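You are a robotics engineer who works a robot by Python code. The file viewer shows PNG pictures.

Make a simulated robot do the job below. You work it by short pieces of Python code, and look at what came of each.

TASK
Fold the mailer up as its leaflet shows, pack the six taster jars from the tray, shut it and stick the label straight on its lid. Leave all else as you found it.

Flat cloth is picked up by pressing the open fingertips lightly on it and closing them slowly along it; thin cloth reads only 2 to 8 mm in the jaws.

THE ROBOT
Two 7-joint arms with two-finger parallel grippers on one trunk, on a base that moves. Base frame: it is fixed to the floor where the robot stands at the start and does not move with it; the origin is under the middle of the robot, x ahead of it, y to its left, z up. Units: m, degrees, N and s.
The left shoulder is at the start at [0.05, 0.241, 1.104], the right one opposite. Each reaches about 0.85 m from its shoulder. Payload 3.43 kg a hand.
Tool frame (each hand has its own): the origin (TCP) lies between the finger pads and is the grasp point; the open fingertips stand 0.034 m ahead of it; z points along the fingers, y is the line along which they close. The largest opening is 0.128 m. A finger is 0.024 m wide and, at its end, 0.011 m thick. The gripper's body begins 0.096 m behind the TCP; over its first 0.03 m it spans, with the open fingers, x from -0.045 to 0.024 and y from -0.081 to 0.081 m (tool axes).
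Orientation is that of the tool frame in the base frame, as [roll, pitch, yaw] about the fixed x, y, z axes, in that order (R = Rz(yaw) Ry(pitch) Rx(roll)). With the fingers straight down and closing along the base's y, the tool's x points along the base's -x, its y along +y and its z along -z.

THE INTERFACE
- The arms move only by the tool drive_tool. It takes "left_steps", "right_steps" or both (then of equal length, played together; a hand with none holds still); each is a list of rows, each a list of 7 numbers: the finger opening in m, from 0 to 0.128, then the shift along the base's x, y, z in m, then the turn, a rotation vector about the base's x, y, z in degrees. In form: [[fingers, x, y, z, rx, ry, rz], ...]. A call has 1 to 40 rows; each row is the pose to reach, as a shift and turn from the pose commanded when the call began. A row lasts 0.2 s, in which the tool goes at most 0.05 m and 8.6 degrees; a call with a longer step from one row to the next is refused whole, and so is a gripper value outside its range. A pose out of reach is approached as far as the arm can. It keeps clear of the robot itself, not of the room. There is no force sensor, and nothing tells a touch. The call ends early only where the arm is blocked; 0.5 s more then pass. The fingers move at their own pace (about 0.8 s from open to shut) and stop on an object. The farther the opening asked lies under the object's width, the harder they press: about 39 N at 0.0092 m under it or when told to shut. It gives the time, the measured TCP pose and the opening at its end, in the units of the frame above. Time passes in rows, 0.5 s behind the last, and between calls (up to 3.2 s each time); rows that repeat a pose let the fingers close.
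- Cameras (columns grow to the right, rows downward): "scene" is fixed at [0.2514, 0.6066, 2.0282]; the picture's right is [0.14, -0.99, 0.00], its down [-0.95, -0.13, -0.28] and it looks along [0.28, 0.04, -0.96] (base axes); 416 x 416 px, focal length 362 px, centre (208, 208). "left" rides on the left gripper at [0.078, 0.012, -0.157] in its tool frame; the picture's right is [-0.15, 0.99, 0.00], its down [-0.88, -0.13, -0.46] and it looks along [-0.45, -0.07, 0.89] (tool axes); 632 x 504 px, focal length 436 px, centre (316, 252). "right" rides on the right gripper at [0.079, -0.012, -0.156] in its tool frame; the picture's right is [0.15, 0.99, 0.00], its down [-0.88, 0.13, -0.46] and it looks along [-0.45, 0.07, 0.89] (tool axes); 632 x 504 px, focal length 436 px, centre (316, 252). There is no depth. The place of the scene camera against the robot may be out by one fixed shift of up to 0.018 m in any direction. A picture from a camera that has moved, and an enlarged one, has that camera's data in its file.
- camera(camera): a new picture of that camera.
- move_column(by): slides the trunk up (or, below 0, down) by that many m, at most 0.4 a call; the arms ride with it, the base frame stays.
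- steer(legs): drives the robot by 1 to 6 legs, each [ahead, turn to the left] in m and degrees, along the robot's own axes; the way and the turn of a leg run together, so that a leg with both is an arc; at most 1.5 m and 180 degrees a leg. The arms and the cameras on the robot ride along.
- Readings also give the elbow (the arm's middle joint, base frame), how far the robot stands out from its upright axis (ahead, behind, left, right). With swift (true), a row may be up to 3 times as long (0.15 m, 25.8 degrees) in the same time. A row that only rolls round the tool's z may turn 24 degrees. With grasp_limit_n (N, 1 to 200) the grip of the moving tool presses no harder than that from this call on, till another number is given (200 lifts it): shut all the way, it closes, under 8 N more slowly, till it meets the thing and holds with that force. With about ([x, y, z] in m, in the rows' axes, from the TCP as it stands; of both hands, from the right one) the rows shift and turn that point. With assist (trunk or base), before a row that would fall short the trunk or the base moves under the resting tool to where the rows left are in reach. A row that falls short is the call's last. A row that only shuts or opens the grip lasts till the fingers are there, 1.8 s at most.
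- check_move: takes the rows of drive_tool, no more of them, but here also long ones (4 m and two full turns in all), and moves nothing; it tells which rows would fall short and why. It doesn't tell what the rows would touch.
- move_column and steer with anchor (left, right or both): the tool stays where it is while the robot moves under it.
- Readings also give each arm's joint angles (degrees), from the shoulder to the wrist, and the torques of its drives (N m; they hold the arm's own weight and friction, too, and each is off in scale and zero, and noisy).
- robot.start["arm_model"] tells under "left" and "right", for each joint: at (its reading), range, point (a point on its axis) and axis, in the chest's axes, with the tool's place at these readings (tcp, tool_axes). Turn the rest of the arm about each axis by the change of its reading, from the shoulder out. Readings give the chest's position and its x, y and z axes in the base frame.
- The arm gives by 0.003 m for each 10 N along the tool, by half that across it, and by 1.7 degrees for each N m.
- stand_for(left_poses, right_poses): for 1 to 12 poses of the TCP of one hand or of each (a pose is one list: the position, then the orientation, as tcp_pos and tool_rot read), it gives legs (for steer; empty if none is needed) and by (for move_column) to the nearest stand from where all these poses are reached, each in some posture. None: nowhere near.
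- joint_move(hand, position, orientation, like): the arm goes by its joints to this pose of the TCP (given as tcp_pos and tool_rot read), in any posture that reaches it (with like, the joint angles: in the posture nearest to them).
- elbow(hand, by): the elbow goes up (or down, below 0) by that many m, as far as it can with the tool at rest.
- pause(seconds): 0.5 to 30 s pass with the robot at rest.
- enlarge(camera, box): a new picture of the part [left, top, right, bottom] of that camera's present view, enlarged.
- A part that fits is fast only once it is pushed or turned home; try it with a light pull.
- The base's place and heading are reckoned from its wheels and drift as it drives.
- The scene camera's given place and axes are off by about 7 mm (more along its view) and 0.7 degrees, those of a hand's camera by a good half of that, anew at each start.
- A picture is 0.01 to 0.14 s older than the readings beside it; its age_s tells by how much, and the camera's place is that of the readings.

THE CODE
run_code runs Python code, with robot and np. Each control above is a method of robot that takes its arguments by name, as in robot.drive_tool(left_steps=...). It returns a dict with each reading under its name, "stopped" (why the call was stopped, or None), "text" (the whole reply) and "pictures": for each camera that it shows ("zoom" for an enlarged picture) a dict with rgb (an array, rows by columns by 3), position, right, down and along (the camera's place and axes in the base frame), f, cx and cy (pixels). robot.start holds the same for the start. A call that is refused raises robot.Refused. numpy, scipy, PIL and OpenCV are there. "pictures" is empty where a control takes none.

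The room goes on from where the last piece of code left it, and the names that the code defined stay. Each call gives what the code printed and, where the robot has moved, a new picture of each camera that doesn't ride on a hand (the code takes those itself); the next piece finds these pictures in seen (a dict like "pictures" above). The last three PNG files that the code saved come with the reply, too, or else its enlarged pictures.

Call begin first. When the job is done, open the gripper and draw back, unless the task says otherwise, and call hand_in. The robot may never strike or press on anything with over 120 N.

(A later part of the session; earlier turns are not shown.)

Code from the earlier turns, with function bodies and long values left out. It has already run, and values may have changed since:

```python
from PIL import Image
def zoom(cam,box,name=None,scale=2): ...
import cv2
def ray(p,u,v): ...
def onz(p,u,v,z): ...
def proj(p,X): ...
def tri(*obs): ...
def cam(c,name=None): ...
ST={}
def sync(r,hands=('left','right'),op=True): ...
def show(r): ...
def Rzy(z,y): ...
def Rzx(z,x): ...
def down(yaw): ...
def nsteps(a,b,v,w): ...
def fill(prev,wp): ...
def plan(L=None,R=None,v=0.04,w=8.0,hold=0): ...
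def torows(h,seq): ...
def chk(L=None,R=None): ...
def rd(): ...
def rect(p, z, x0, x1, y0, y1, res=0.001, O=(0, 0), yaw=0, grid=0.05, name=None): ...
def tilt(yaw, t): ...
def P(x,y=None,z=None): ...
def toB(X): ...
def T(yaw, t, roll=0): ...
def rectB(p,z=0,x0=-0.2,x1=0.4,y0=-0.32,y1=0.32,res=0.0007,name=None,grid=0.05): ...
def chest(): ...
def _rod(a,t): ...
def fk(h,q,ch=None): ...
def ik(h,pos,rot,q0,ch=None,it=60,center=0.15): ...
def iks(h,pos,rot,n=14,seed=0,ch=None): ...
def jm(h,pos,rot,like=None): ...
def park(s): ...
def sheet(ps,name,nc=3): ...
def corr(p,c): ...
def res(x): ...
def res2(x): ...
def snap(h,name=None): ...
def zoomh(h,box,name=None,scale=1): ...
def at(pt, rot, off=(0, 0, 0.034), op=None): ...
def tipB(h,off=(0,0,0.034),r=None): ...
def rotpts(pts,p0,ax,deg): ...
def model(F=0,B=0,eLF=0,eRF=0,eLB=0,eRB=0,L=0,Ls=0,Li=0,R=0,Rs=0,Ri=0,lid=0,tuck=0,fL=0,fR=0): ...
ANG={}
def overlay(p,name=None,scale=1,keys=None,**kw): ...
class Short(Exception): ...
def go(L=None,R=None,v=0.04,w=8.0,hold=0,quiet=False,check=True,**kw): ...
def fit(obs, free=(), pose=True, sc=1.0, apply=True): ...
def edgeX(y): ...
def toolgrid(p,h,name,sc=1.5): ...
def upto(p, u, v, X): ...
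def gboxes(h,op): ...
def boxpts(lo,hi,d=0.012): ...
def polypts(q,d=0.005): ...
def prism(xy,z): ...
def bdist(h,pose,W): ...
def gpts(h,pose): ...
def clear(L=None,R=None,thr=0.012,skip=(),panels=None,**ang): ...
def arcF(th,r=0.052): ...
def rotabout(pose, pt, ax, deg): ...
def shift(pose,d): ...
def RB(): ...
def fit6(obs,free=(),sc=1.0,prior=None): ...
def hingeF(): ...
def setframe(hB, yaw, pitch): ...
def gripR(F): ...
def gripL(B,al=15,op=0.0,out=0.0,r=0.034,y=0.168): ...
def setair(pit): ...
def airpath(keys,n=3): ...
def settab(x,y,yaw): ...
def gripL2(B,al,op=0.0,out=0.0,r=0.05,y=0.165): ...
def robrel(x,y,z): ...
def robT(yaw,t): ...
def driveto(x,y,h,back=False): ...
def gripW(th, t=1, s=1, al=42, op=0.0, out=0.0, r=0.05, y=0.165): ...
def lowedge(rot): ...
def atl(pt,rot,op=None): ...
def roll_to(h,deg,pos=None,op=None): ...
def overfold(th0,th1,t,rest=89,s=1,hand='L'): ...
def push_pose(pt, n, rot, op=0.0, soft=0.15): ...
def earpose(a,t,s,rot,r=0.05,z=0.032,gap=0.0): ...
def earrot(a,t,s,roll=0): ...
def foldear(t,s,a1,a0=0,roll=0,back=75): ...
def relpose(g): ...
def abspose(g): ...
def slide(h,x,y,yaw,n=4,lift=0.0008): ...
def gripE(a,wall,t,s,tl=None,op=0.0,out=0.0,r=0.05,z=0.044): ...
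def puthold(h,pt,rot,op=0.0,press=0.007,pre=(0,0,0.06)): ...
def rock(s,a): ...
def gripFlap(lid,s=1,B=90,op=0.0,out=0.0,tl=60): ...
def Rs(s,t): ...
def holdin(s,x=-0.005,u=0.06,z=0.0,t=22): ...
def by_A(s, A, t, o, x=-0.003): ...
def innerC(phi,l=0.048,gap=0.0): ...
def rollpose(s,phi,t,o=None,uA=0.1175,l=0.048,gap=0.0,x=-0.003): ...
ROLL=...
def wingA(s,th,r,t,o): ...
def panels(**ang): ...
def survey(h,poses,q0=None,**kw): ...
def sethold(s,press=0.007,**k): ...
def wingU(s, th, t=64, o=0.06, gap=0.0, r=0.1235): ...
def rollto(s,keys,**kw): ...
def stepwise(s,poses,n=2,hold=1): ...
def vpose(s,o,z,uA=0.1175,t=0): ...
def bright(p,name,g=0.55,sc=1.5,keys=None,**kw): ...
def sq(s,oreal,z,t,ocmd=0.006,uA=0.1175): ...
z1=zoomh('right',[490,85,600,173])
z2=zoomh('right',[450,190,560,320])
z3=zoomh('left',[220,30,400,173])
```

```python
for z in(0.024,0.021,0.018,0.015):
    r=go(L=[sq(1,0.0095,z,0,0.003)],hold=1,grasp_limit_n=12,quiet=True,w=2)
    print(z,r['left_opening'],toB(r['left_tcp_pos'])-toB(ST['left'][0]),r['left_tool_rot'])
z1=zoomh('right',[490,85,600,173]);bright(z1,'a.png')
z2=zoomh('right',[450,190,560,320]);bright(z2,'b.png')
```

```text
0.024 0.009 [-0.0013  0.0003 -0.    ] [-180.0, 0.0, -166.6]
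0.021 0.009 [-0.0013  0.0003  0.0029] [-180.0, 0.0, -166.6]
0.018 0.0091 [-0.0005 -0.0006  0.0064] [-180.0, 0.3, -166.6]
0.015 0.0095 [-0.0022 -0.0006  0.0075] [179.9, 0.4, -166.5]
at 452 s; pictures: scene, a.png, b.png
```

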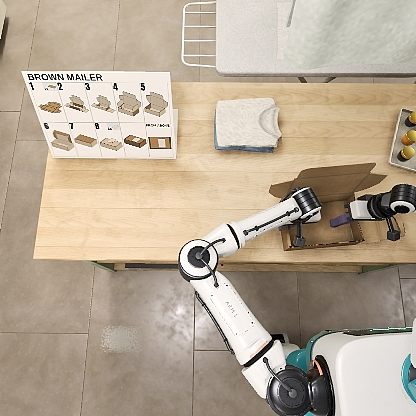

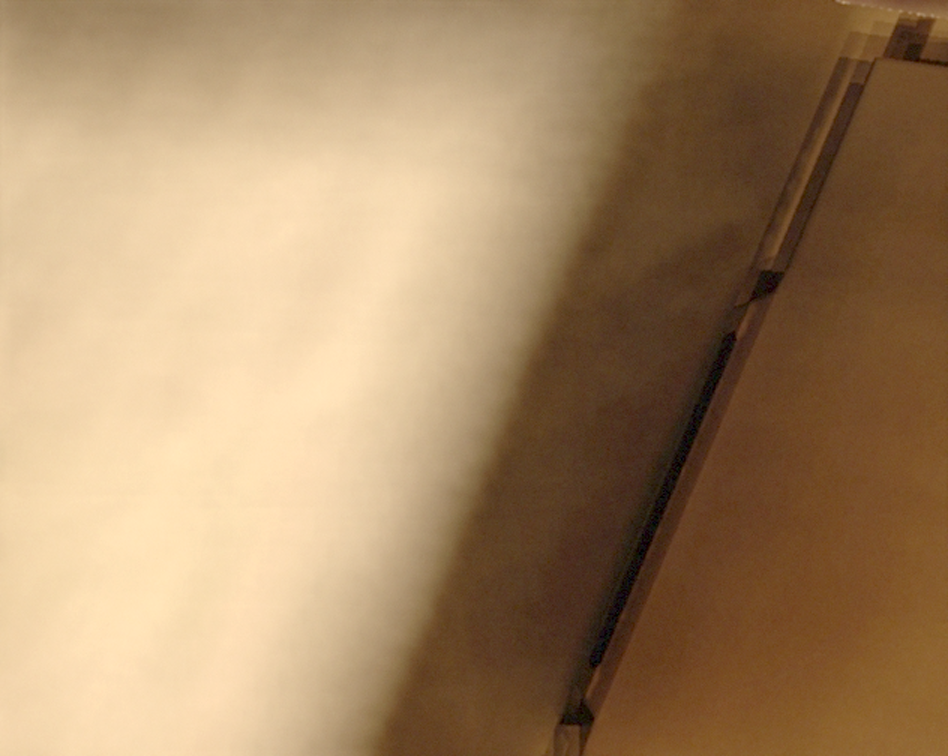

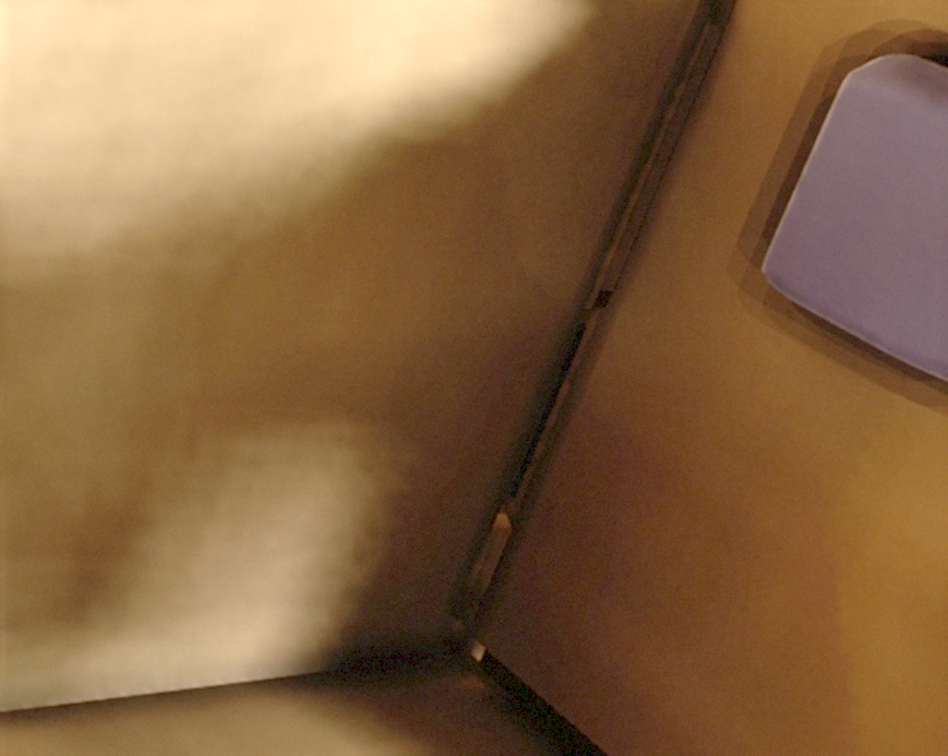

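```python
for z in(0.013,0.011):
    r=go(L=[sq(1,0.0095,z,0,0.003)],hold=1,grasp_limit_n=12,quiet=True,w=2)
    print(z,r['left_opening'],toB(r['left_tcp_pos'])-toB(ST['left'][0]),r['left_tool_rot'])
z1=zoomh('right',[490,85,600,173]);bright(z1,'a.png')
go(L=[sq(1,0.0095,0.017,0,0.003)],quiet=True)
go(L=[sq(1,0.0095,0.018,0,0.016)],hold=3,quiet=True)
go(L=[sq(1,0.0095,0.02,0,0.03)],hold=3)
z1=zoomh('right',[490,85,600,173]);bright(z1,'b.png')
z3=zoomh('left',[220,30,400,173]);bright(z3,'c.png')
```

```text
0.013 0.0095 [-0.0019 -0.0005  0.0076] [179.8, 0.5, -166.5]
0.011 0.0096 [-0.0005 -0.0008  0.0061] [179.9, 0.5, -166.5]
left [0.5477, 0.4062, 0.9379] [179.9, -0.2, -166.5] op 0.0295 err mm [-2.3 -1.4 -0.1] deg [0.1 0.2 0.2] q [86.0, 35.4, -95.7, 102.2, 85.2, -83.0, 69.1]
right [0.5899, 0.2364, 0.9183] [158.0, 0.3, -166.6] op 0.0 err mm [1.3 0.2 5.8] deg [ 0.1 -0.3  0.1] q [79.0, 32.4, -93.1, 97.9, 89.6, -62.6, 61.4]
at 456 s; pictures: scene, a.png, b.png, c.png
```

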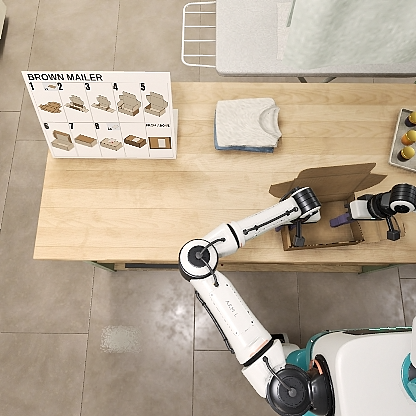

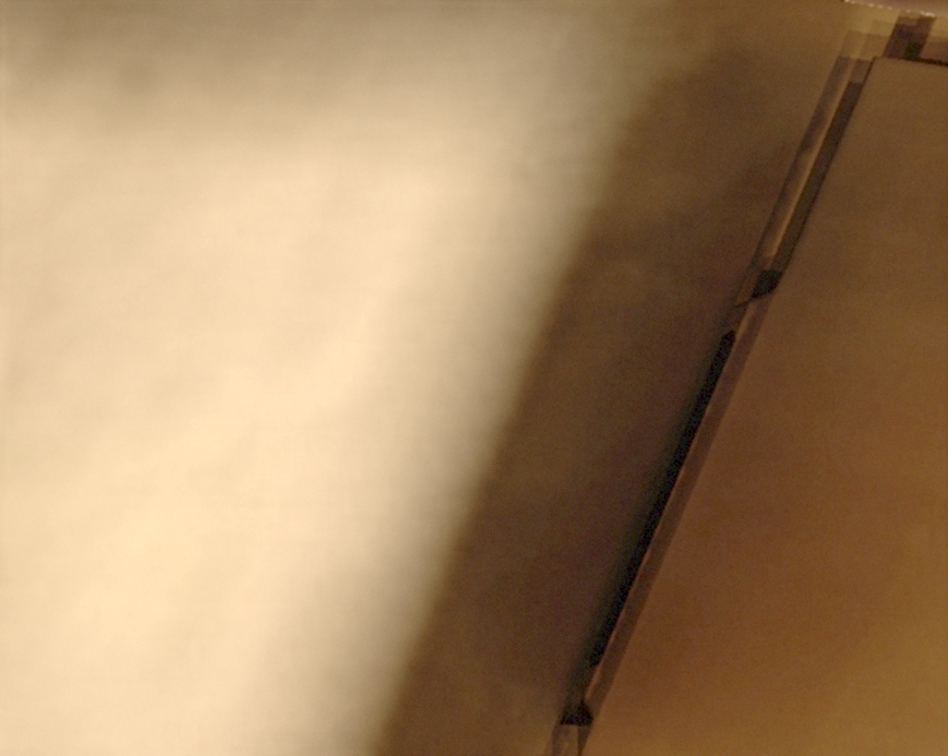

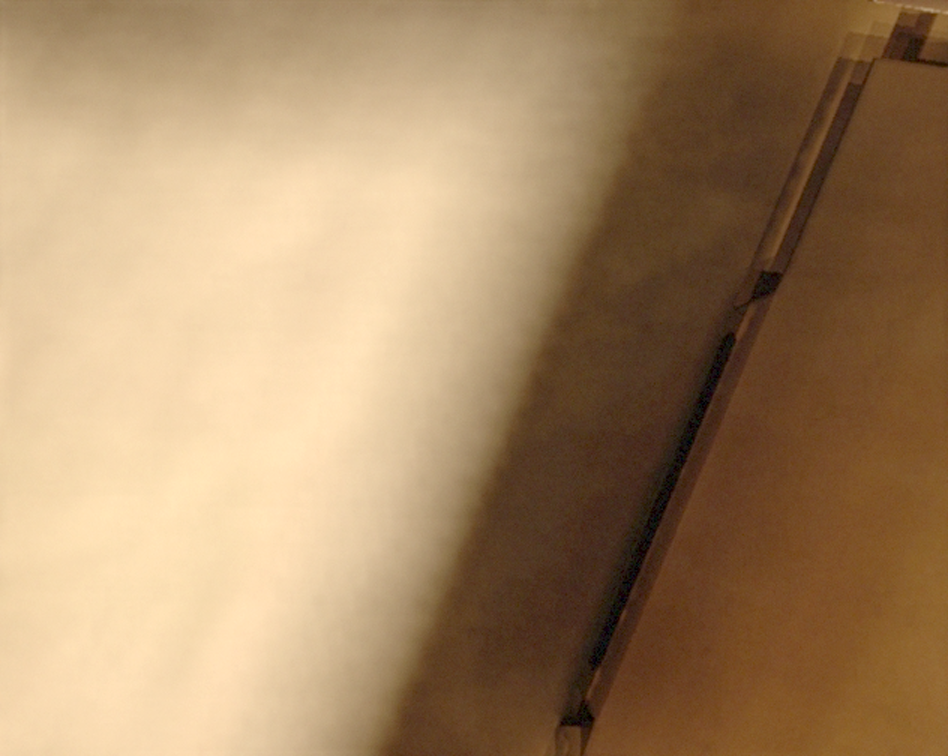

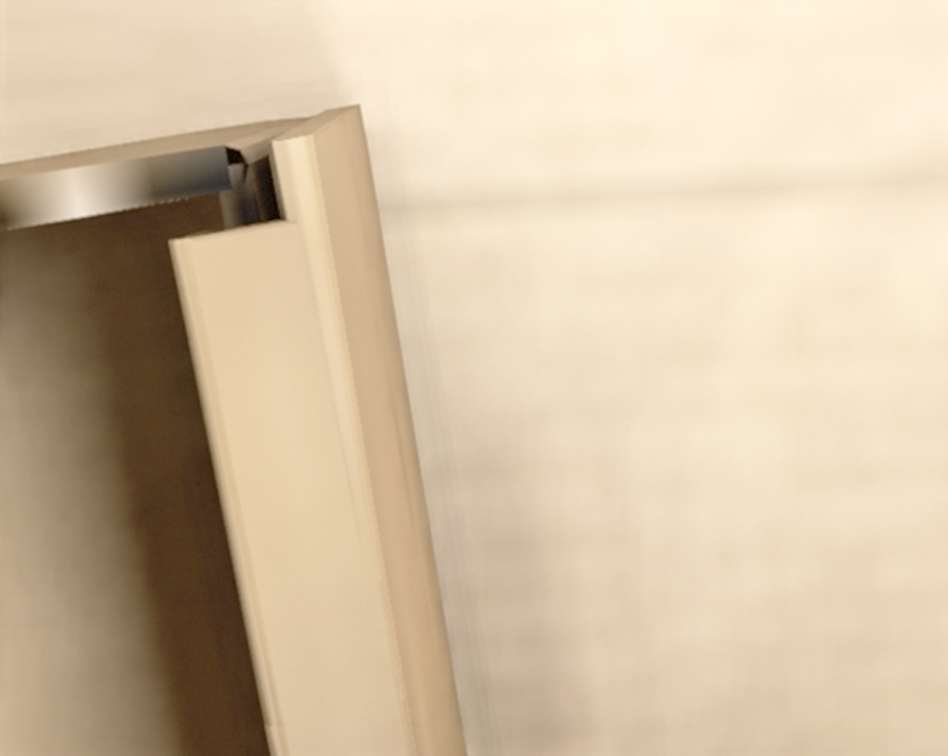

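```python
ANG.update(L=90,Ls=90,Li=90,eLF=90,eLB=90)
survey('right',[(wingA(-1,th,r,t,0.05),dict(R=max(th,17)),()) for th,r,t in((8,0.16,50),(12,0.122,50),(17,0.122,50),(30,0.12,55),(45,0.118,62),(70,0.118,66))]+[(wingU(-1,45,gap=0.012),dict(R=54),()),(wingU(-1,48,t=58,o=0.045,gap=0.012),dict(R=54),())],other=holdin(1))
```

```text
{'R': 17} ['l.F+-Li 11', 'r.F--disp 5', 'r.body-disp -3'] [52, 63, -61, 84, 125, -73, 4] 0.0
{'R': 17} ['l.F+-Li 11', 'r.f--Ri 4', 'r.body-disp -5'] [45, 59, -52, 89, 118, -72, 12] 0.0
{'R': 17} ['l.F+-Li 11', 'r.f--Ri -5', 'r.body-disp 1'] [42, 58, -46, 90, 115, -75, 15] 0.0
{'R': 30} ['l.F+-Li 11', 'r.f--Ri -0'] [39, 56, -38, 90, 116, -78, 16] 0.0
{'R': 45} ['l.F+-Li 11', 'r.f--Ri 2'] [34, 52, -29, 90, 118, -80, 17] 0.0
{'R': 70} ['l.F+-Li 11', 'r.f--Ri 2'] [33, 46, -26, 94, 115, -79, 23] 0.0
{'R': 54} ['l.F+-Li 11', 'r.F--disp 5', 'r.body-disp -6', 'r.wrist-disp 11', 'r.f--table 6'] [28, 48, -25, 78, 116, -86, 3] 0.0
{'R': 54} ['l.F+-Li 11', 'r.body-disp -5'] [31, 51, -28, 84, 114, -83, 10] 0.0
at 456 s; pictures: none, as the robot has not moved
```

```python
go(R=[holdin(-1,z=0.01),holdin(-1,z=0.08),holdin(-1,x=-0.03,u=0.14,z=0.13)],v=0.03,quiet=True)
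go(L=[sq(1,0.0095,0.025,0,0.03)],quiet=True)
go(L=[sq(1,0.0095,0.025,0,0.003)],hold=4,grasp_limit_n=15,quiet=True)
slide('left',0.566,0.388,13.3)
go(L=[(None,None,0.03)],hold=2,quiet=True)
go(L=[shift(ST['left'],(0,0,0.075))],v=0.025,quiet=True)
go(L=[(P(-0.03,0.10,0.15),Rs(1,10),0.1)],R=[(P(-0.02,-0.27,0.15),T(80,35),0.128)],quiet=True)
pl=snap('left');overlay(pl,'b.png',1.5);pr=snap('right');overlay(pr,'a.png',1.5);
```

```text
at 469 s; pictures: scene, b.png, a.png
```

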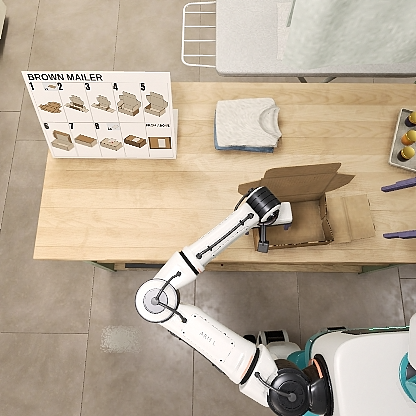

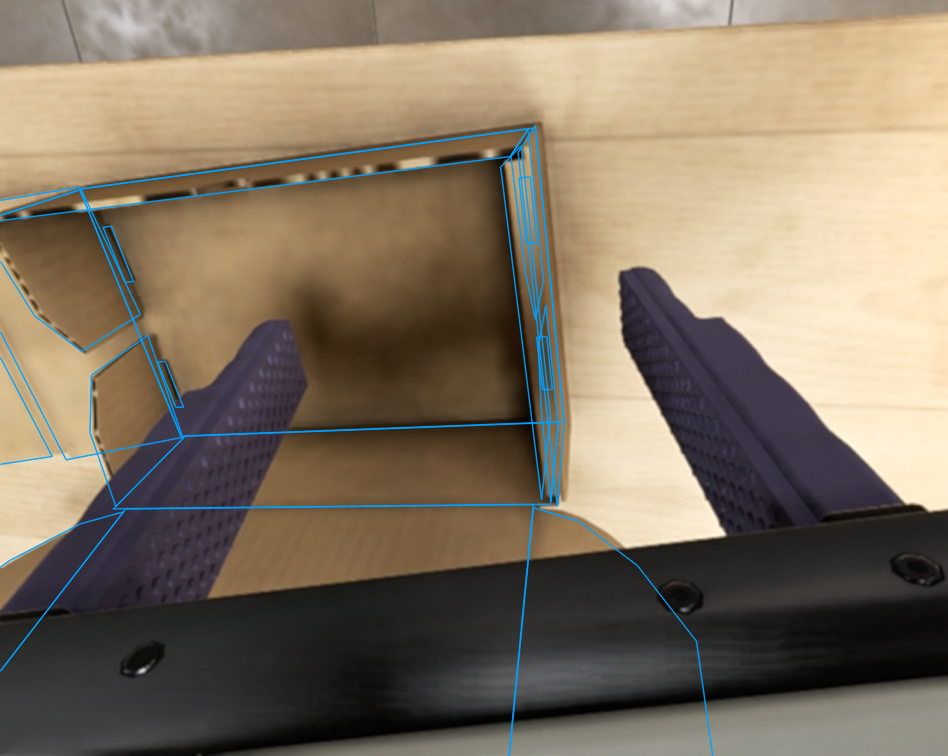

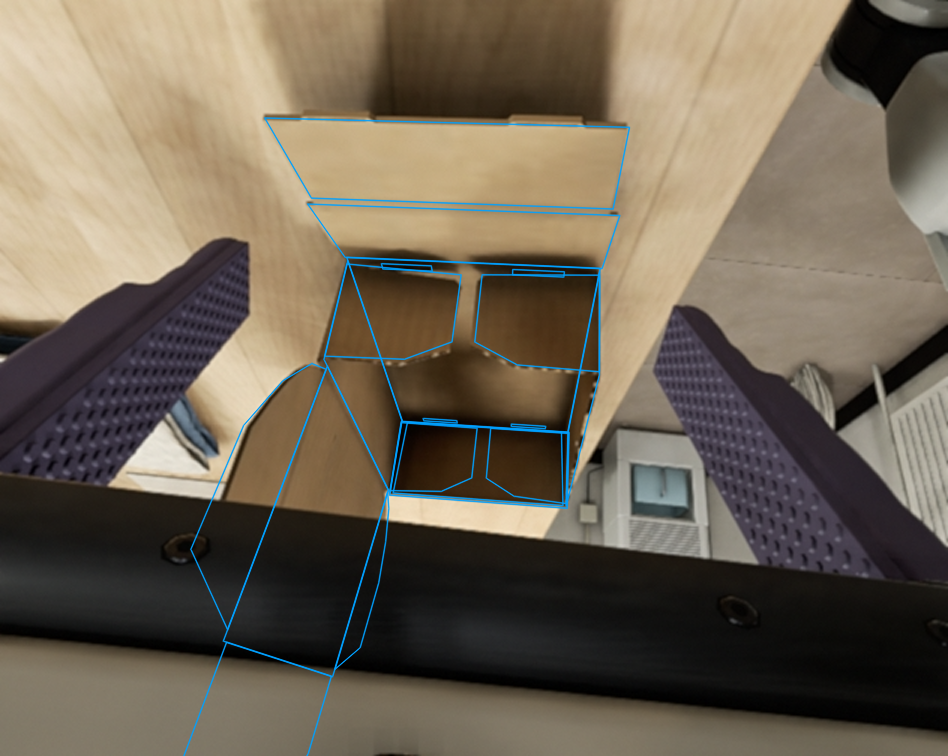

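```python
survey('right',[(wingA(-1,th,r,t,0.05),dict(R=max(th,17)),()) for th,r,t in((8,0.16,64),(10,0.122,64),(70,0.118,66))]+[(wingU(-1,46,gap=0.012),dict(R=54),())]+[(rollpose(-1,ph,t,o),dict(R=90,Rs=ph/2,Ri=ph/2),('R','Ri','eRF','eRB')) for ph,t,o in ROLL[::3]],other=holdin(1,u=0.055))
go(L=[holdin(1,z=0.09,u=0.055),holdin(1,z=0.01,u=0.055)],v=0.03,quiet=True)
go(L=[holdin(1,z=-0.007,u=0.055)],v=0.006,quiet=True,grasp_limit_n=200)
go(R=[(P(-0.02,-0.31,0.14),Rs(-1,45),0.05),by_A(-1,(0.28,0.05),62,0.05),wingA(-1,9,0.158,64,0.05)],v=0.03,quiet=True)
go(R=[wingA(-1,11,0.122,64,0.05)],v=0.012)
overlay(snap('right'),'a.png',1.5);
```

```text
{'R': 17} ['r.body-disp 1'] [39, 53, -48, 84, 127, -71, 4] 0.0
{'R': 17} ['r.f--table 12'] [33, 46, -38, 87, 116, -72, 12] 0.0
{'R': 70} ['r.f--Ri 2'] [39, 39, -36, 98, 109, -70, 32] 0.0
{'R': 54} ['r.body-disp 11', 'r.f--table 8'] [30, 42, -30, 87, 111, -77, 13] 0.0
{'R': 90, 'Rs': 0, 'Ri': 0} [] [35, 35, -35, 96, 103, -70, 29] 0.0
{'R': 90, 'Rs': 22, 'Ri': 22} [] [46, 33, -47, 99, 93, -70, 44] 0.0
{'R': 90, 'Rs': 45, 'Ri': 45} [] [70, 26, -70, 96, 84, -78, 64] 0.0
{'R': 90, 'Rs': 68, 'Ri': 68} [] [84, 15, -89, 88, 87, -82, 71] 0.0
{'R': 90, 'Rs': 86, 'Ri': 86} [] [88, 11, -96, 85, 89, -82, 72] 0.0
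left [0.5526, 0.4496, 0.9478] [-162.9, 0.8, -166.2] op 0.0264 err mm [ 4.8  6.3 35.3] deg [5.  0.4 0.5] q [85.8, 52.3, -93.3, 105.0, 95.4, -69.9, 52.9]
right [0.6091, 0.1194, 1.033] [-179.9, 35.2, -86.5] op 0.1278 err mm [ 0.5 -1.2 -1. ] deg [ 0.2 -0.1  0.1] q [80.0, 60.8, -76.6, 110.7, 106.7, -66.6, -35.7]
STOPPED stopped in row 2 (left hand): the arm was blocked; the commanded pose is now the measured one
clock: 471.2
left_tcp_pos: [0.5526, 0.4496, 0.9478]
left_tool_rot: [-162.9, 0.8, -166.2]
left_opening: 0.0264
left_joint angles: [85.8, 52.3, -93.3, 105.0, 95.4, -69.9, 52.9]
left_joint torques: [14.5, 0.49, 4.65, 0.07, 0.16, 0.01, 0.04]
left_elbow: [0.294, 0.6991, 1.2055]
right_tcp_pos: [0.6091, 0.1194, 1.033]
right_tool_rot: [-179.9, 35.2, -86.5]
right_opening: 0.1278
right_joint angles: [80.0, 60.8, -76.6, 110.7, 106.7, -66.6, -35.7]
right_joint torques: [12.26, 1.85, 5.14, 0.82, 0.62, 0.24, -0.08]
right_elbow: [0.4526, -0.2674, 1.1931]
left joints allow a turn about the tool's z of: [220.0
Traceback (most recent call last):
  File "code95", line 4, in <module>
    go(L=[holdin(1,z=-0.007,u=0.055)],v=0.006,quiet=True,grasp_limit_n=200)
    ~~^^^^^^^^^^^^^^^^^^^^^^^^^^^^^^^^^^^^^^^^^^^^^^^^^^^^^^^^^^^^^^^^^^^^^
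  File "code23", line 11, in go
    sync(r,op=False); raise Short(str(r['stopped'])+str([l for l in r['text'].split('\n') if 'reach' in l or 'robot itself' in l]))
                      ^^^^^^^^^^^^^^^^^^^^^^^^^^^^^^^^^^^^^^^^^^^^^^^^^^^^^^^^^^^^^^^^^^^^^^^^^^^^^^^^^^^^^^^^^^^^^^^^^^^^^^^^^^^^^
Short: stopped in row 2 (left hand): the arm was blocked; the commanded pose is now the measured one[]
at 471 s; pictures: scene
```

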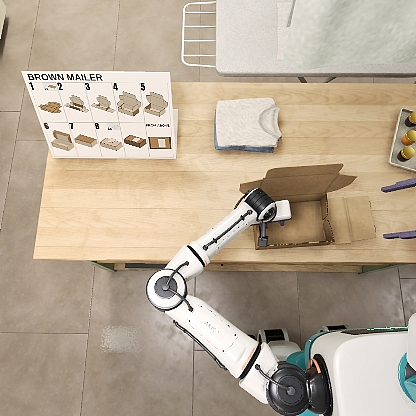

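```python
print(tipB('left'))
print(clear(L=(ST['left'][0],ST['left'][1],0.0264)))
ST['left'][2]=0.0264
go(L=[shift(ST['left'],(0,-0.005,0.02)),shift(ST['left'],(0,-0.005,0.08))],v=0.02,quiet=True)
go(L=[(P(-0.03,0.06,0.13),Rs(1,8),0.1)])
pl=snap('left');overlay(pl,'b.png',1.5);pr=snap('right');overlay(pr,'a.png',1.5);zoom('scene',[226,155,396,290],'c.png');
```

```text
[0.0017 0.053  0.0313]
['l.F+-Li 10']
left [0.5208, 0.4385, 1.0148] [-171.4, 0.4, -166.4] op 0.1003 err mm [-2.2 -1.   0.8] deg [-0.5 -0.5  0.3] q [95.1, 50.2, -91.5, 112.1, 97.4, -83.0, 63.6]
right [0.6087, 0.1202, 1.0326] [-179.9, 35.2, -86.4] op 0.1278 err mm [-0.4  0.8 -0.4] deg [0.  0.  0.1] q [79.7, 60.8, -76.8, 110.6, 106.4, -66.3, -35.9]
at 474 s; pictures: scene, b.png, a.png, c.png
```

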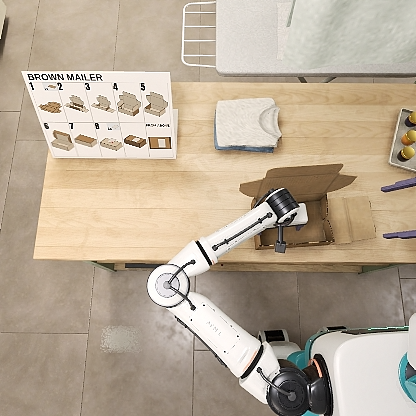

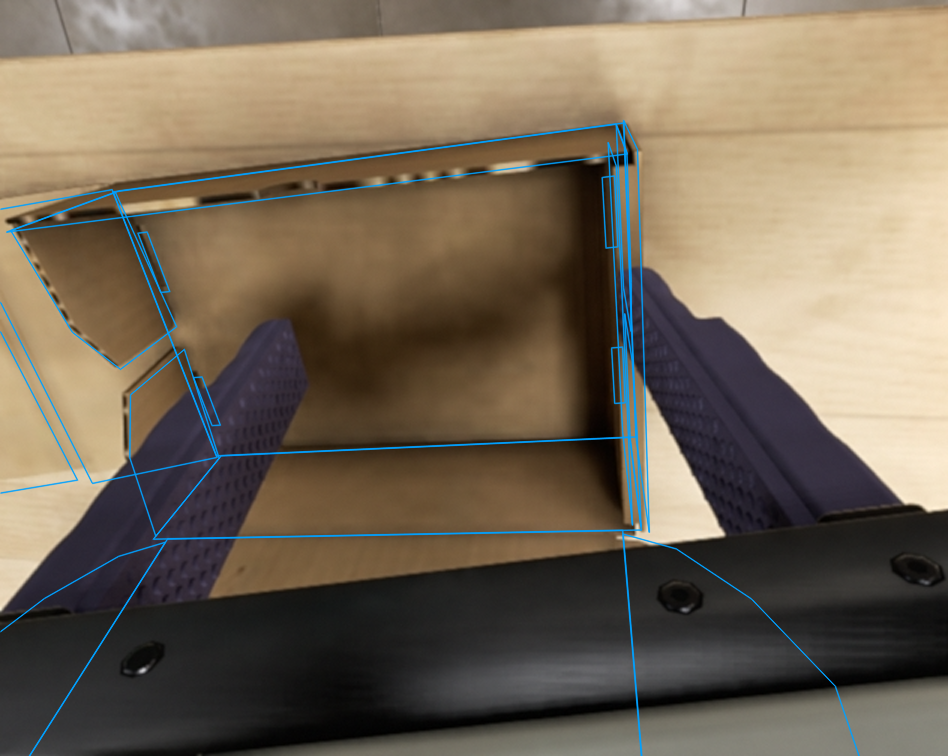

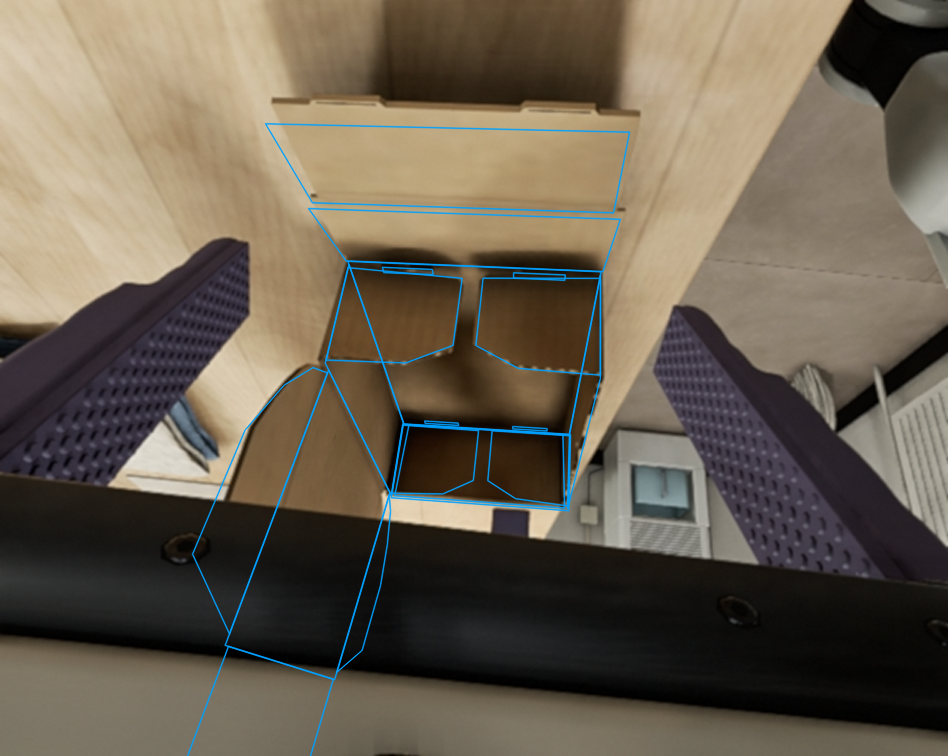

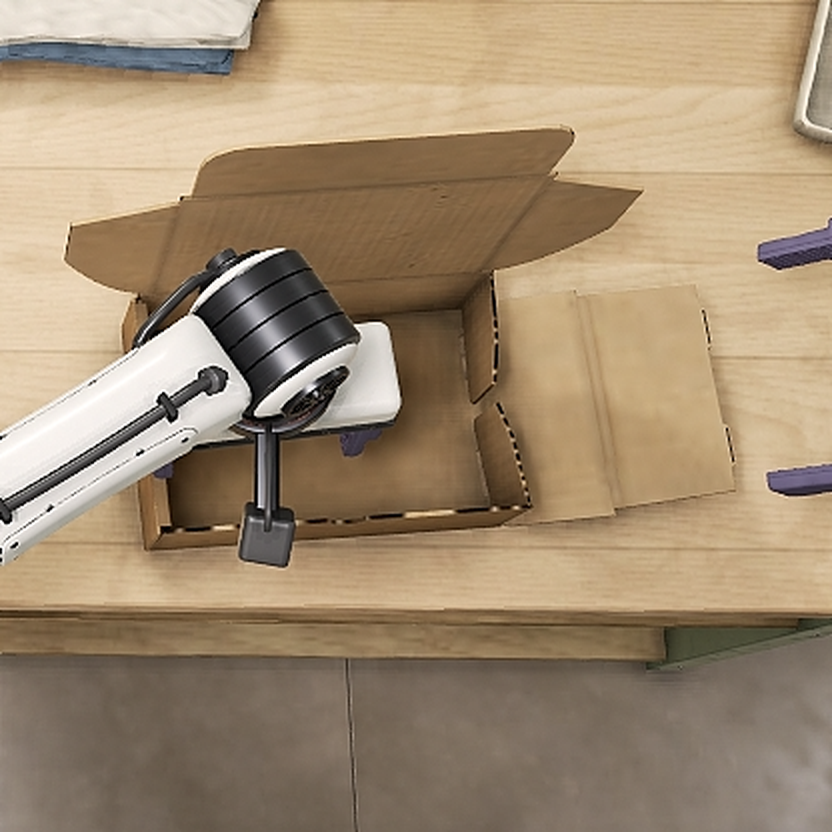

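```python
go(L=[(P(-0.02,0.30,0.16),Rs(1,25),0.1)],quiet=True)
go(R=[(P(-0.02,-0.05,0.13),T(75,15),0.128)],quiet=True)
pr=snap('right');bright(pr,'a.png',0.6,1.5,keys=['base','slotLF','slotLB','Li','L','slotRF','slotRB'])
u,v=proj(pr,P(0,0.108,0.02));bright(zoomh('right',[int(u-90),int(v-72),int(u+90),int(v+72)]),'b.png',0.5)
```

```text
at 478 s; pictures: scene, a.png, b.png
```

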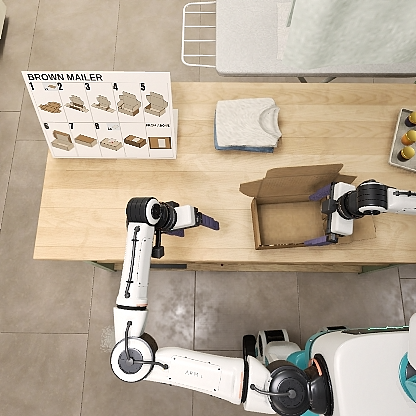

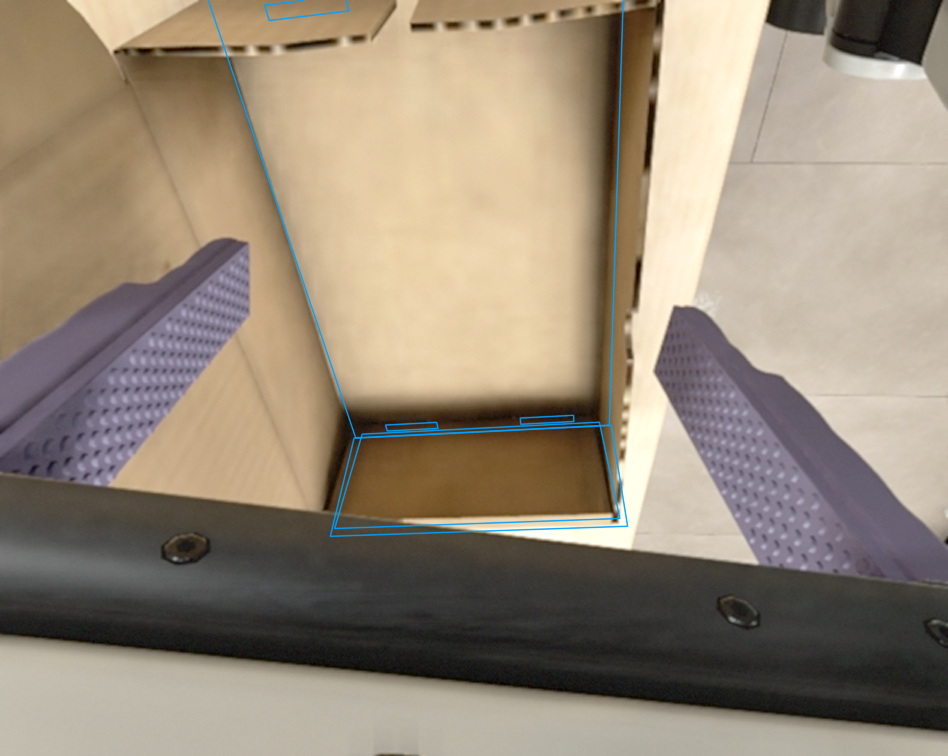

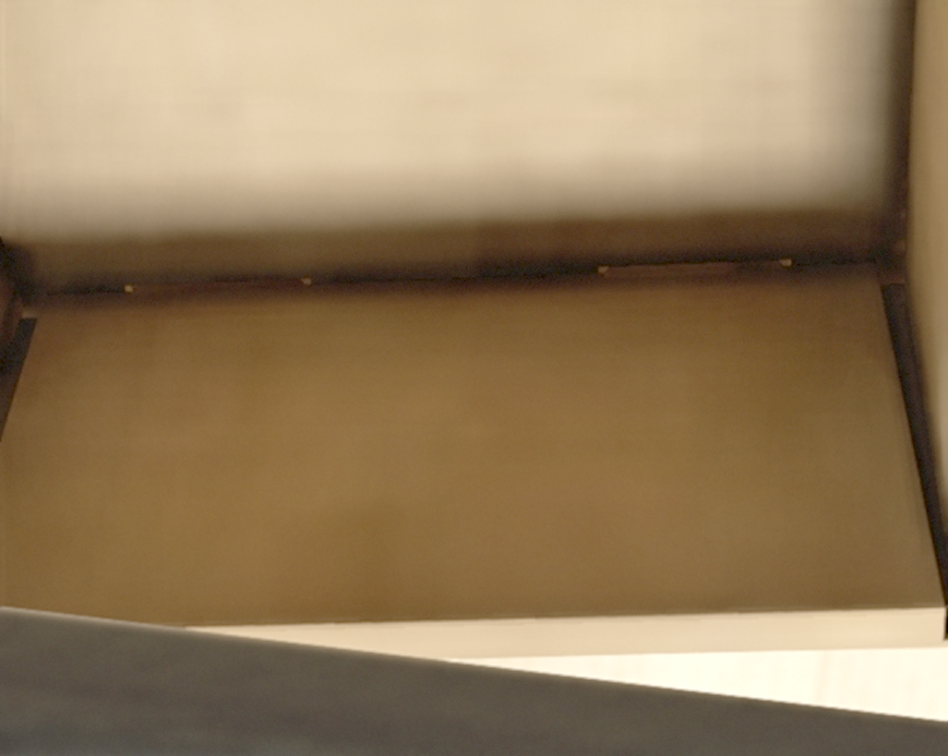

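```python
_go2=go
def go(L=None,R=None,tol=0.006,**kw):
    r=_go2(L,R,**kw)
    for h,x in(('left',L),('right',R)):
        if x is not None:
            e=np.array(r[h+'_tcp_pos'])-ST[h][0]
            if np.linalg.norm(e)>tol: show(r);raise Short('pose error %s %s'%(h,e))
    return r
def setop(h,o,**kw):
    for i in range(3):
        r=go(**{h[0].upper():[(None,None,o)]},hold=3,quiet=True,tol=0.02,**kw)
        if abs(r[h+'_opening']-o)<0.002: break
    return r[h+'_opening']
print(setop('left',0.0,grasp_limit_n=200))
go(R=[(P(-0.02,-0.27,0.15),T(80,35),0.128)],quiet=True)
go(L=[(P(-0.03,0.10,0.15),Rs(1,15),0.0)],quiet=True)
pl=snap('left');overlay(pl,'b.png',1.5);pr=snap('right');overlay(pr,'a.png',1.5);
```

```text
0.0001
at 483 s; pictures: scene, b.png, a.png
```

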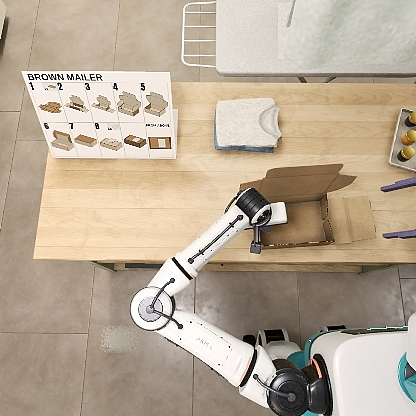

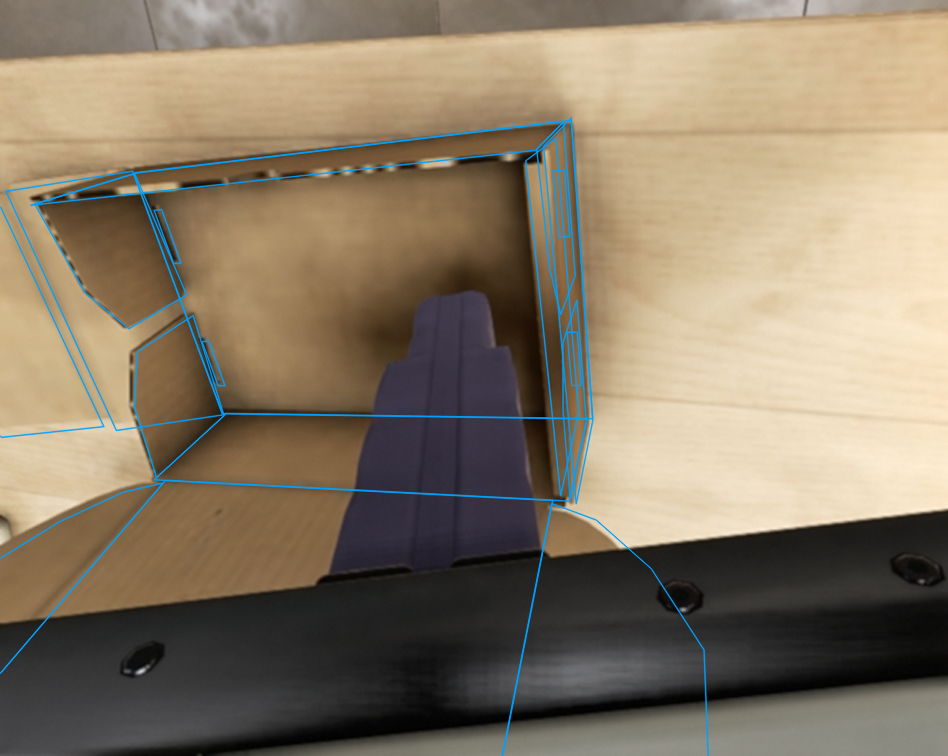

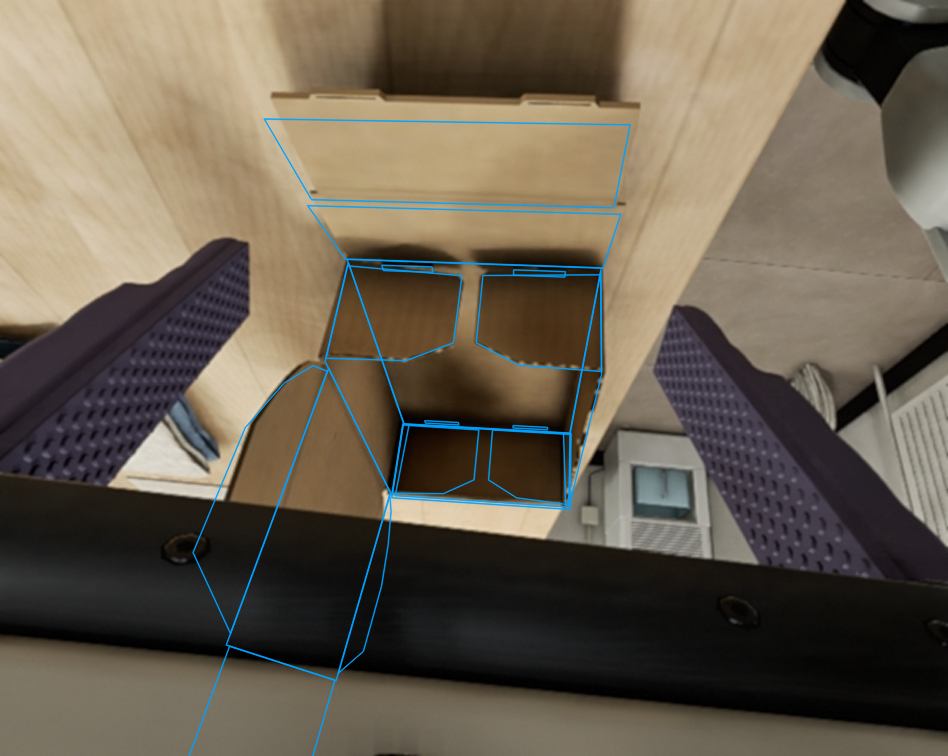

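```python
ANG['B']=88
fit([(pr,('Ri',2),(272,96)),(pr,('Ri',3),(640,106)),(pr,('R',2),(310,192)),(pr,('R',3),(626,204)),(pr,('B',1),(324,355)),(pr,('F',1),(602,370)),(pl,'RF1',(158,209)),(pl,'RF2',(178,263)),(pl,'RB2',(223,385)),(pl,('F',1),(31,200)),(pl,('F',2),(538,152)),(pl,('eRF',2),(128,326)),(pl,('eRB',2),(132,352))],free=('R','F','B'),sc=1.5)
go(L=[holdin(1,z=0.09,u=0.055),holdin(1,z=0.05,u=0.055)],v=0.03,quiet=True)
go(L=[holdin(1,z=0.01,u=0.055)],v=0.015,quiet=True)
go(L=[holdin(1,z=-0.008,u=0.055)],v=0.006,tol=0.012)
def sx(g,dx): return shift(g,(dx,0,0))
survey('right',[(sx(g,0.012),{},()) for g in (by_A(-1,(0.275,0.06),55,0.05),wingA(-1,8,0.155,58,0.05),wingA(-1,7,0.135,63,0.05),wingA(-1,8,0.122,64,0.05))],other=ST['left'])
```

```text
pose [0.5665 0.3874 0.884 ] 12.61 shift mm [ 0.5 -0.6] -0.69 {'R': np.float64(13.8), 'F': np.float64(89.7), 'B': np.float64(88.3)} res px [0.7 1.8 2.6 1.8 3.2 3.7 0.8 1.5 2.6 1.4 1.6 1.2 1.8]
left [0.5463, 0.4437, 0.9163] [-157.1, 0.5, -167.0] op 0.0001 err mm [-2.7  0.8  4.8] deg [-0.8 -0.7  0.4] q [79.9, 54.0, -93.0, 103.5, 97.0, -63.0, 46.6]
right [0.6076, 0.1218, 1.0359] [-180.0, 35.1, -86.8] op 0.1278 err mm [-1.   1.2  1.9] deg [ 0.1  0.  -0.1] q [80.0, 60.3, -76.4, 110.5, 106.5, -67.0, -35.1]
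{} [] [55, 57, -60, 91, 124, -68, 17] 0.0
{} ['r.body-disp 8'] [41, 51, -46, 86, 118, -71, 13] 0.0
{} ['r.body-disp 8', 'r.f--table 7'] [34, 45, -36, 84, 114, -74, 12] 0.0
{} ['r.f--Ri 10', 'r.f--table 7'] [32, 41, -32, 85, 111, -76, 13] 0.0
at 486 s; pictures: scene
```

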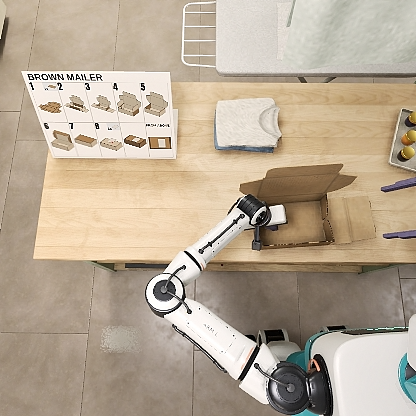

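```python
go(R=[(P(-0.0,-0.30,0.15),Rs(-1,40),0.05)],quiet=True,hold=2,grasp_limit_n=200)
go(R=[sx(g,0.03) for g in (by_A(-1,(0.275,0.07),53,0.05),wingA(-1,9,0.155,58,0.05))],v=0.02,quiet=True)
overlay(snap('right'),'a.png',1.5)
go(R=[sx(g,0.03) for g in (wingA(-1,8,0.135,63,0.05),wingA(-1,9,0.122,64,0.05))],v=0.01,quiet=True)
go(R=[sx(wingA(-1,th,r,65,0.05),0.03) for th,r in((14,0.121),(22,0.119),(30,0.118),(40,0.118),(50,0.118),(60,0.118))],v=0.01)
overlay(snap('right'),'b.png',1.5,R=58);
```

```text
left [0.5465, 0.4437, 0.9162] [-156.9, 0.4, -167.2] op 0.0001 err mm [-2.5  0.8  4.7] deg [-1.  -0.6  0.2] q [79.4, 53.9, -93.1, 103.2, 96.8, -62.5, 46.2]
right [0.6359, 0.202, 1.023] [115.4, -0.3, -167.3] op 0.0498 err mm [0.2 0.3 0.7] deg [-0.5  0.2  0.1] q [65.8, 49.7, -73.9, 90.2, 135.3, -55.3, 15.7]
at 496 s; pictures: scene, a.png, b.png
```

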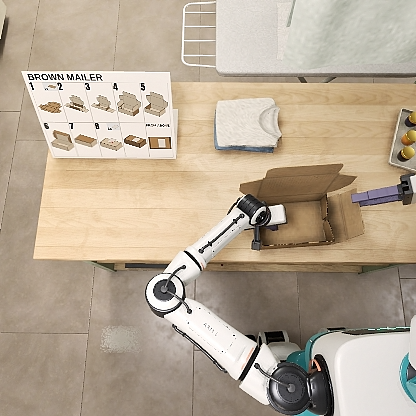

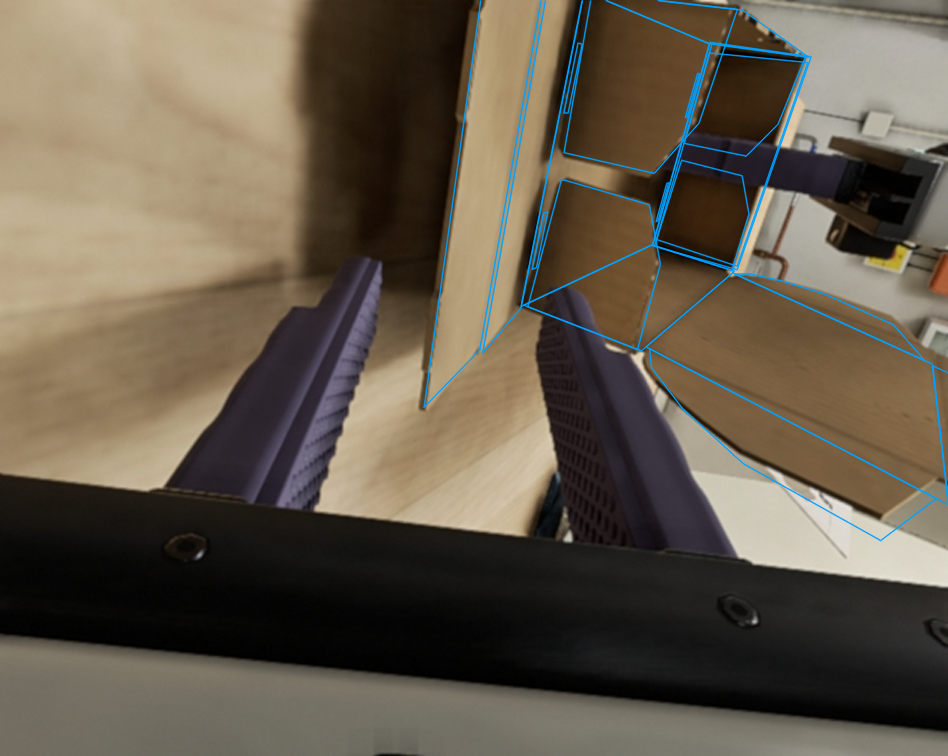

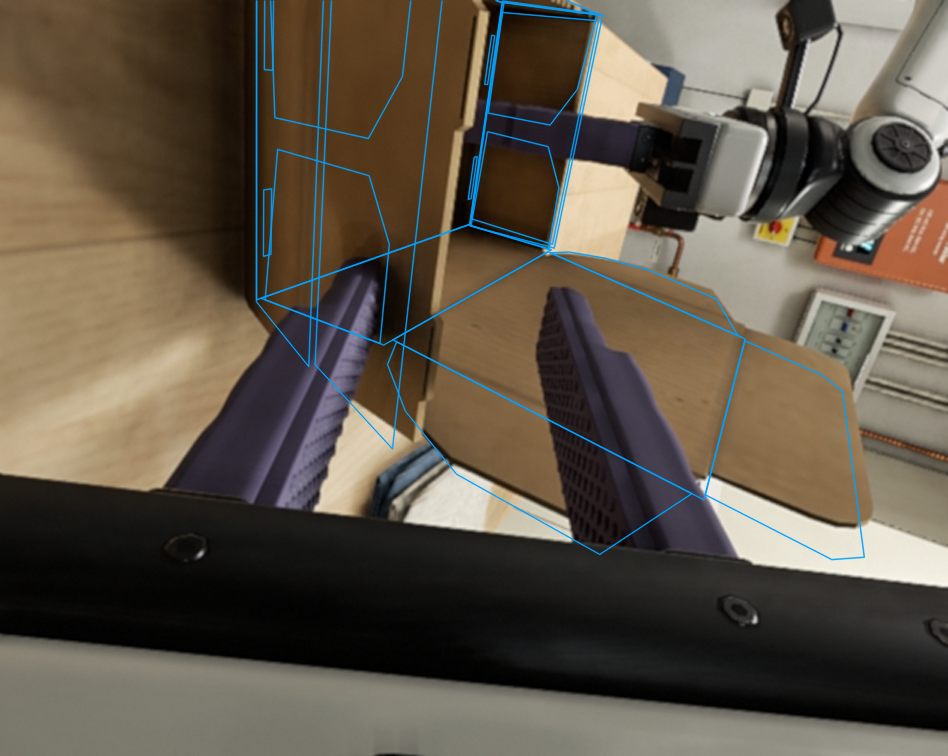

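```python
ANG['lid']=-4
go(R=[sx(wingA(-1,th,0.118,65,0.05),0.025) for th in(68,76,84,92,98)],v=0.01,hold=2,quiet=True)
overlay(snap('right'),'a.png',1.5,R=90,Rs=8,Ri=8)
go(R=[sx(wingA(-1,th,0.118,65,0.05),0.025) for th in(85,70,55,45)]+[sx(by_A(-1,(0.242,0.085),64,0.05),0.02)],v=0.015,quiet=True)
g=sx(wingU(-1,44,t=61,gap=0.012),0.018);print(clear(R=g,panels=panels(R=54)))
go(R=[g],v=0.015,quiet=True,hold=1)
go(R=[sx(wingU(-1,th,t=62),d) for th,d in((52,0.008),(62,0.005),(72,0.003),(82,0.002),(90,0))]+[rollpose(-1,*k) for k in ROLL[1:4]],v=0.008,w=4,quiet=True)
go(R=[rollpose(-1,ph,t,0.0617) for ph,t in((60,43),(75,34),(90,27),(100,23))],v=0.008,w=4,hold=1)
overlay(snap('right'),'b.png',1.5,R=90,Rs=50,Ri=50);
```

```text
['r.f--table 6']
left [0.5468, 0.4436, 0.9165] [-157.1, 0.5, -167.1] op 0.0001 err mm [-2.2  0.7  5. ] deg [-0.8 -0.7  0.3] q [79.7, 54.0, -93.0, 103.4, 96.9, -62.8, 46.4]
right [0.5857, 0.2869, 0.9714] [157.0, 0.2, -167.7] op 0.0623 err mm [-0.7  2.3  1.5] deg [ 0.  -0.2 -0.3] q [93.4, 24.5, -100.6, 95.1, 101.3, -59.2, 66.3]
at 511 s; pictures: scene, a.png, b.png
```

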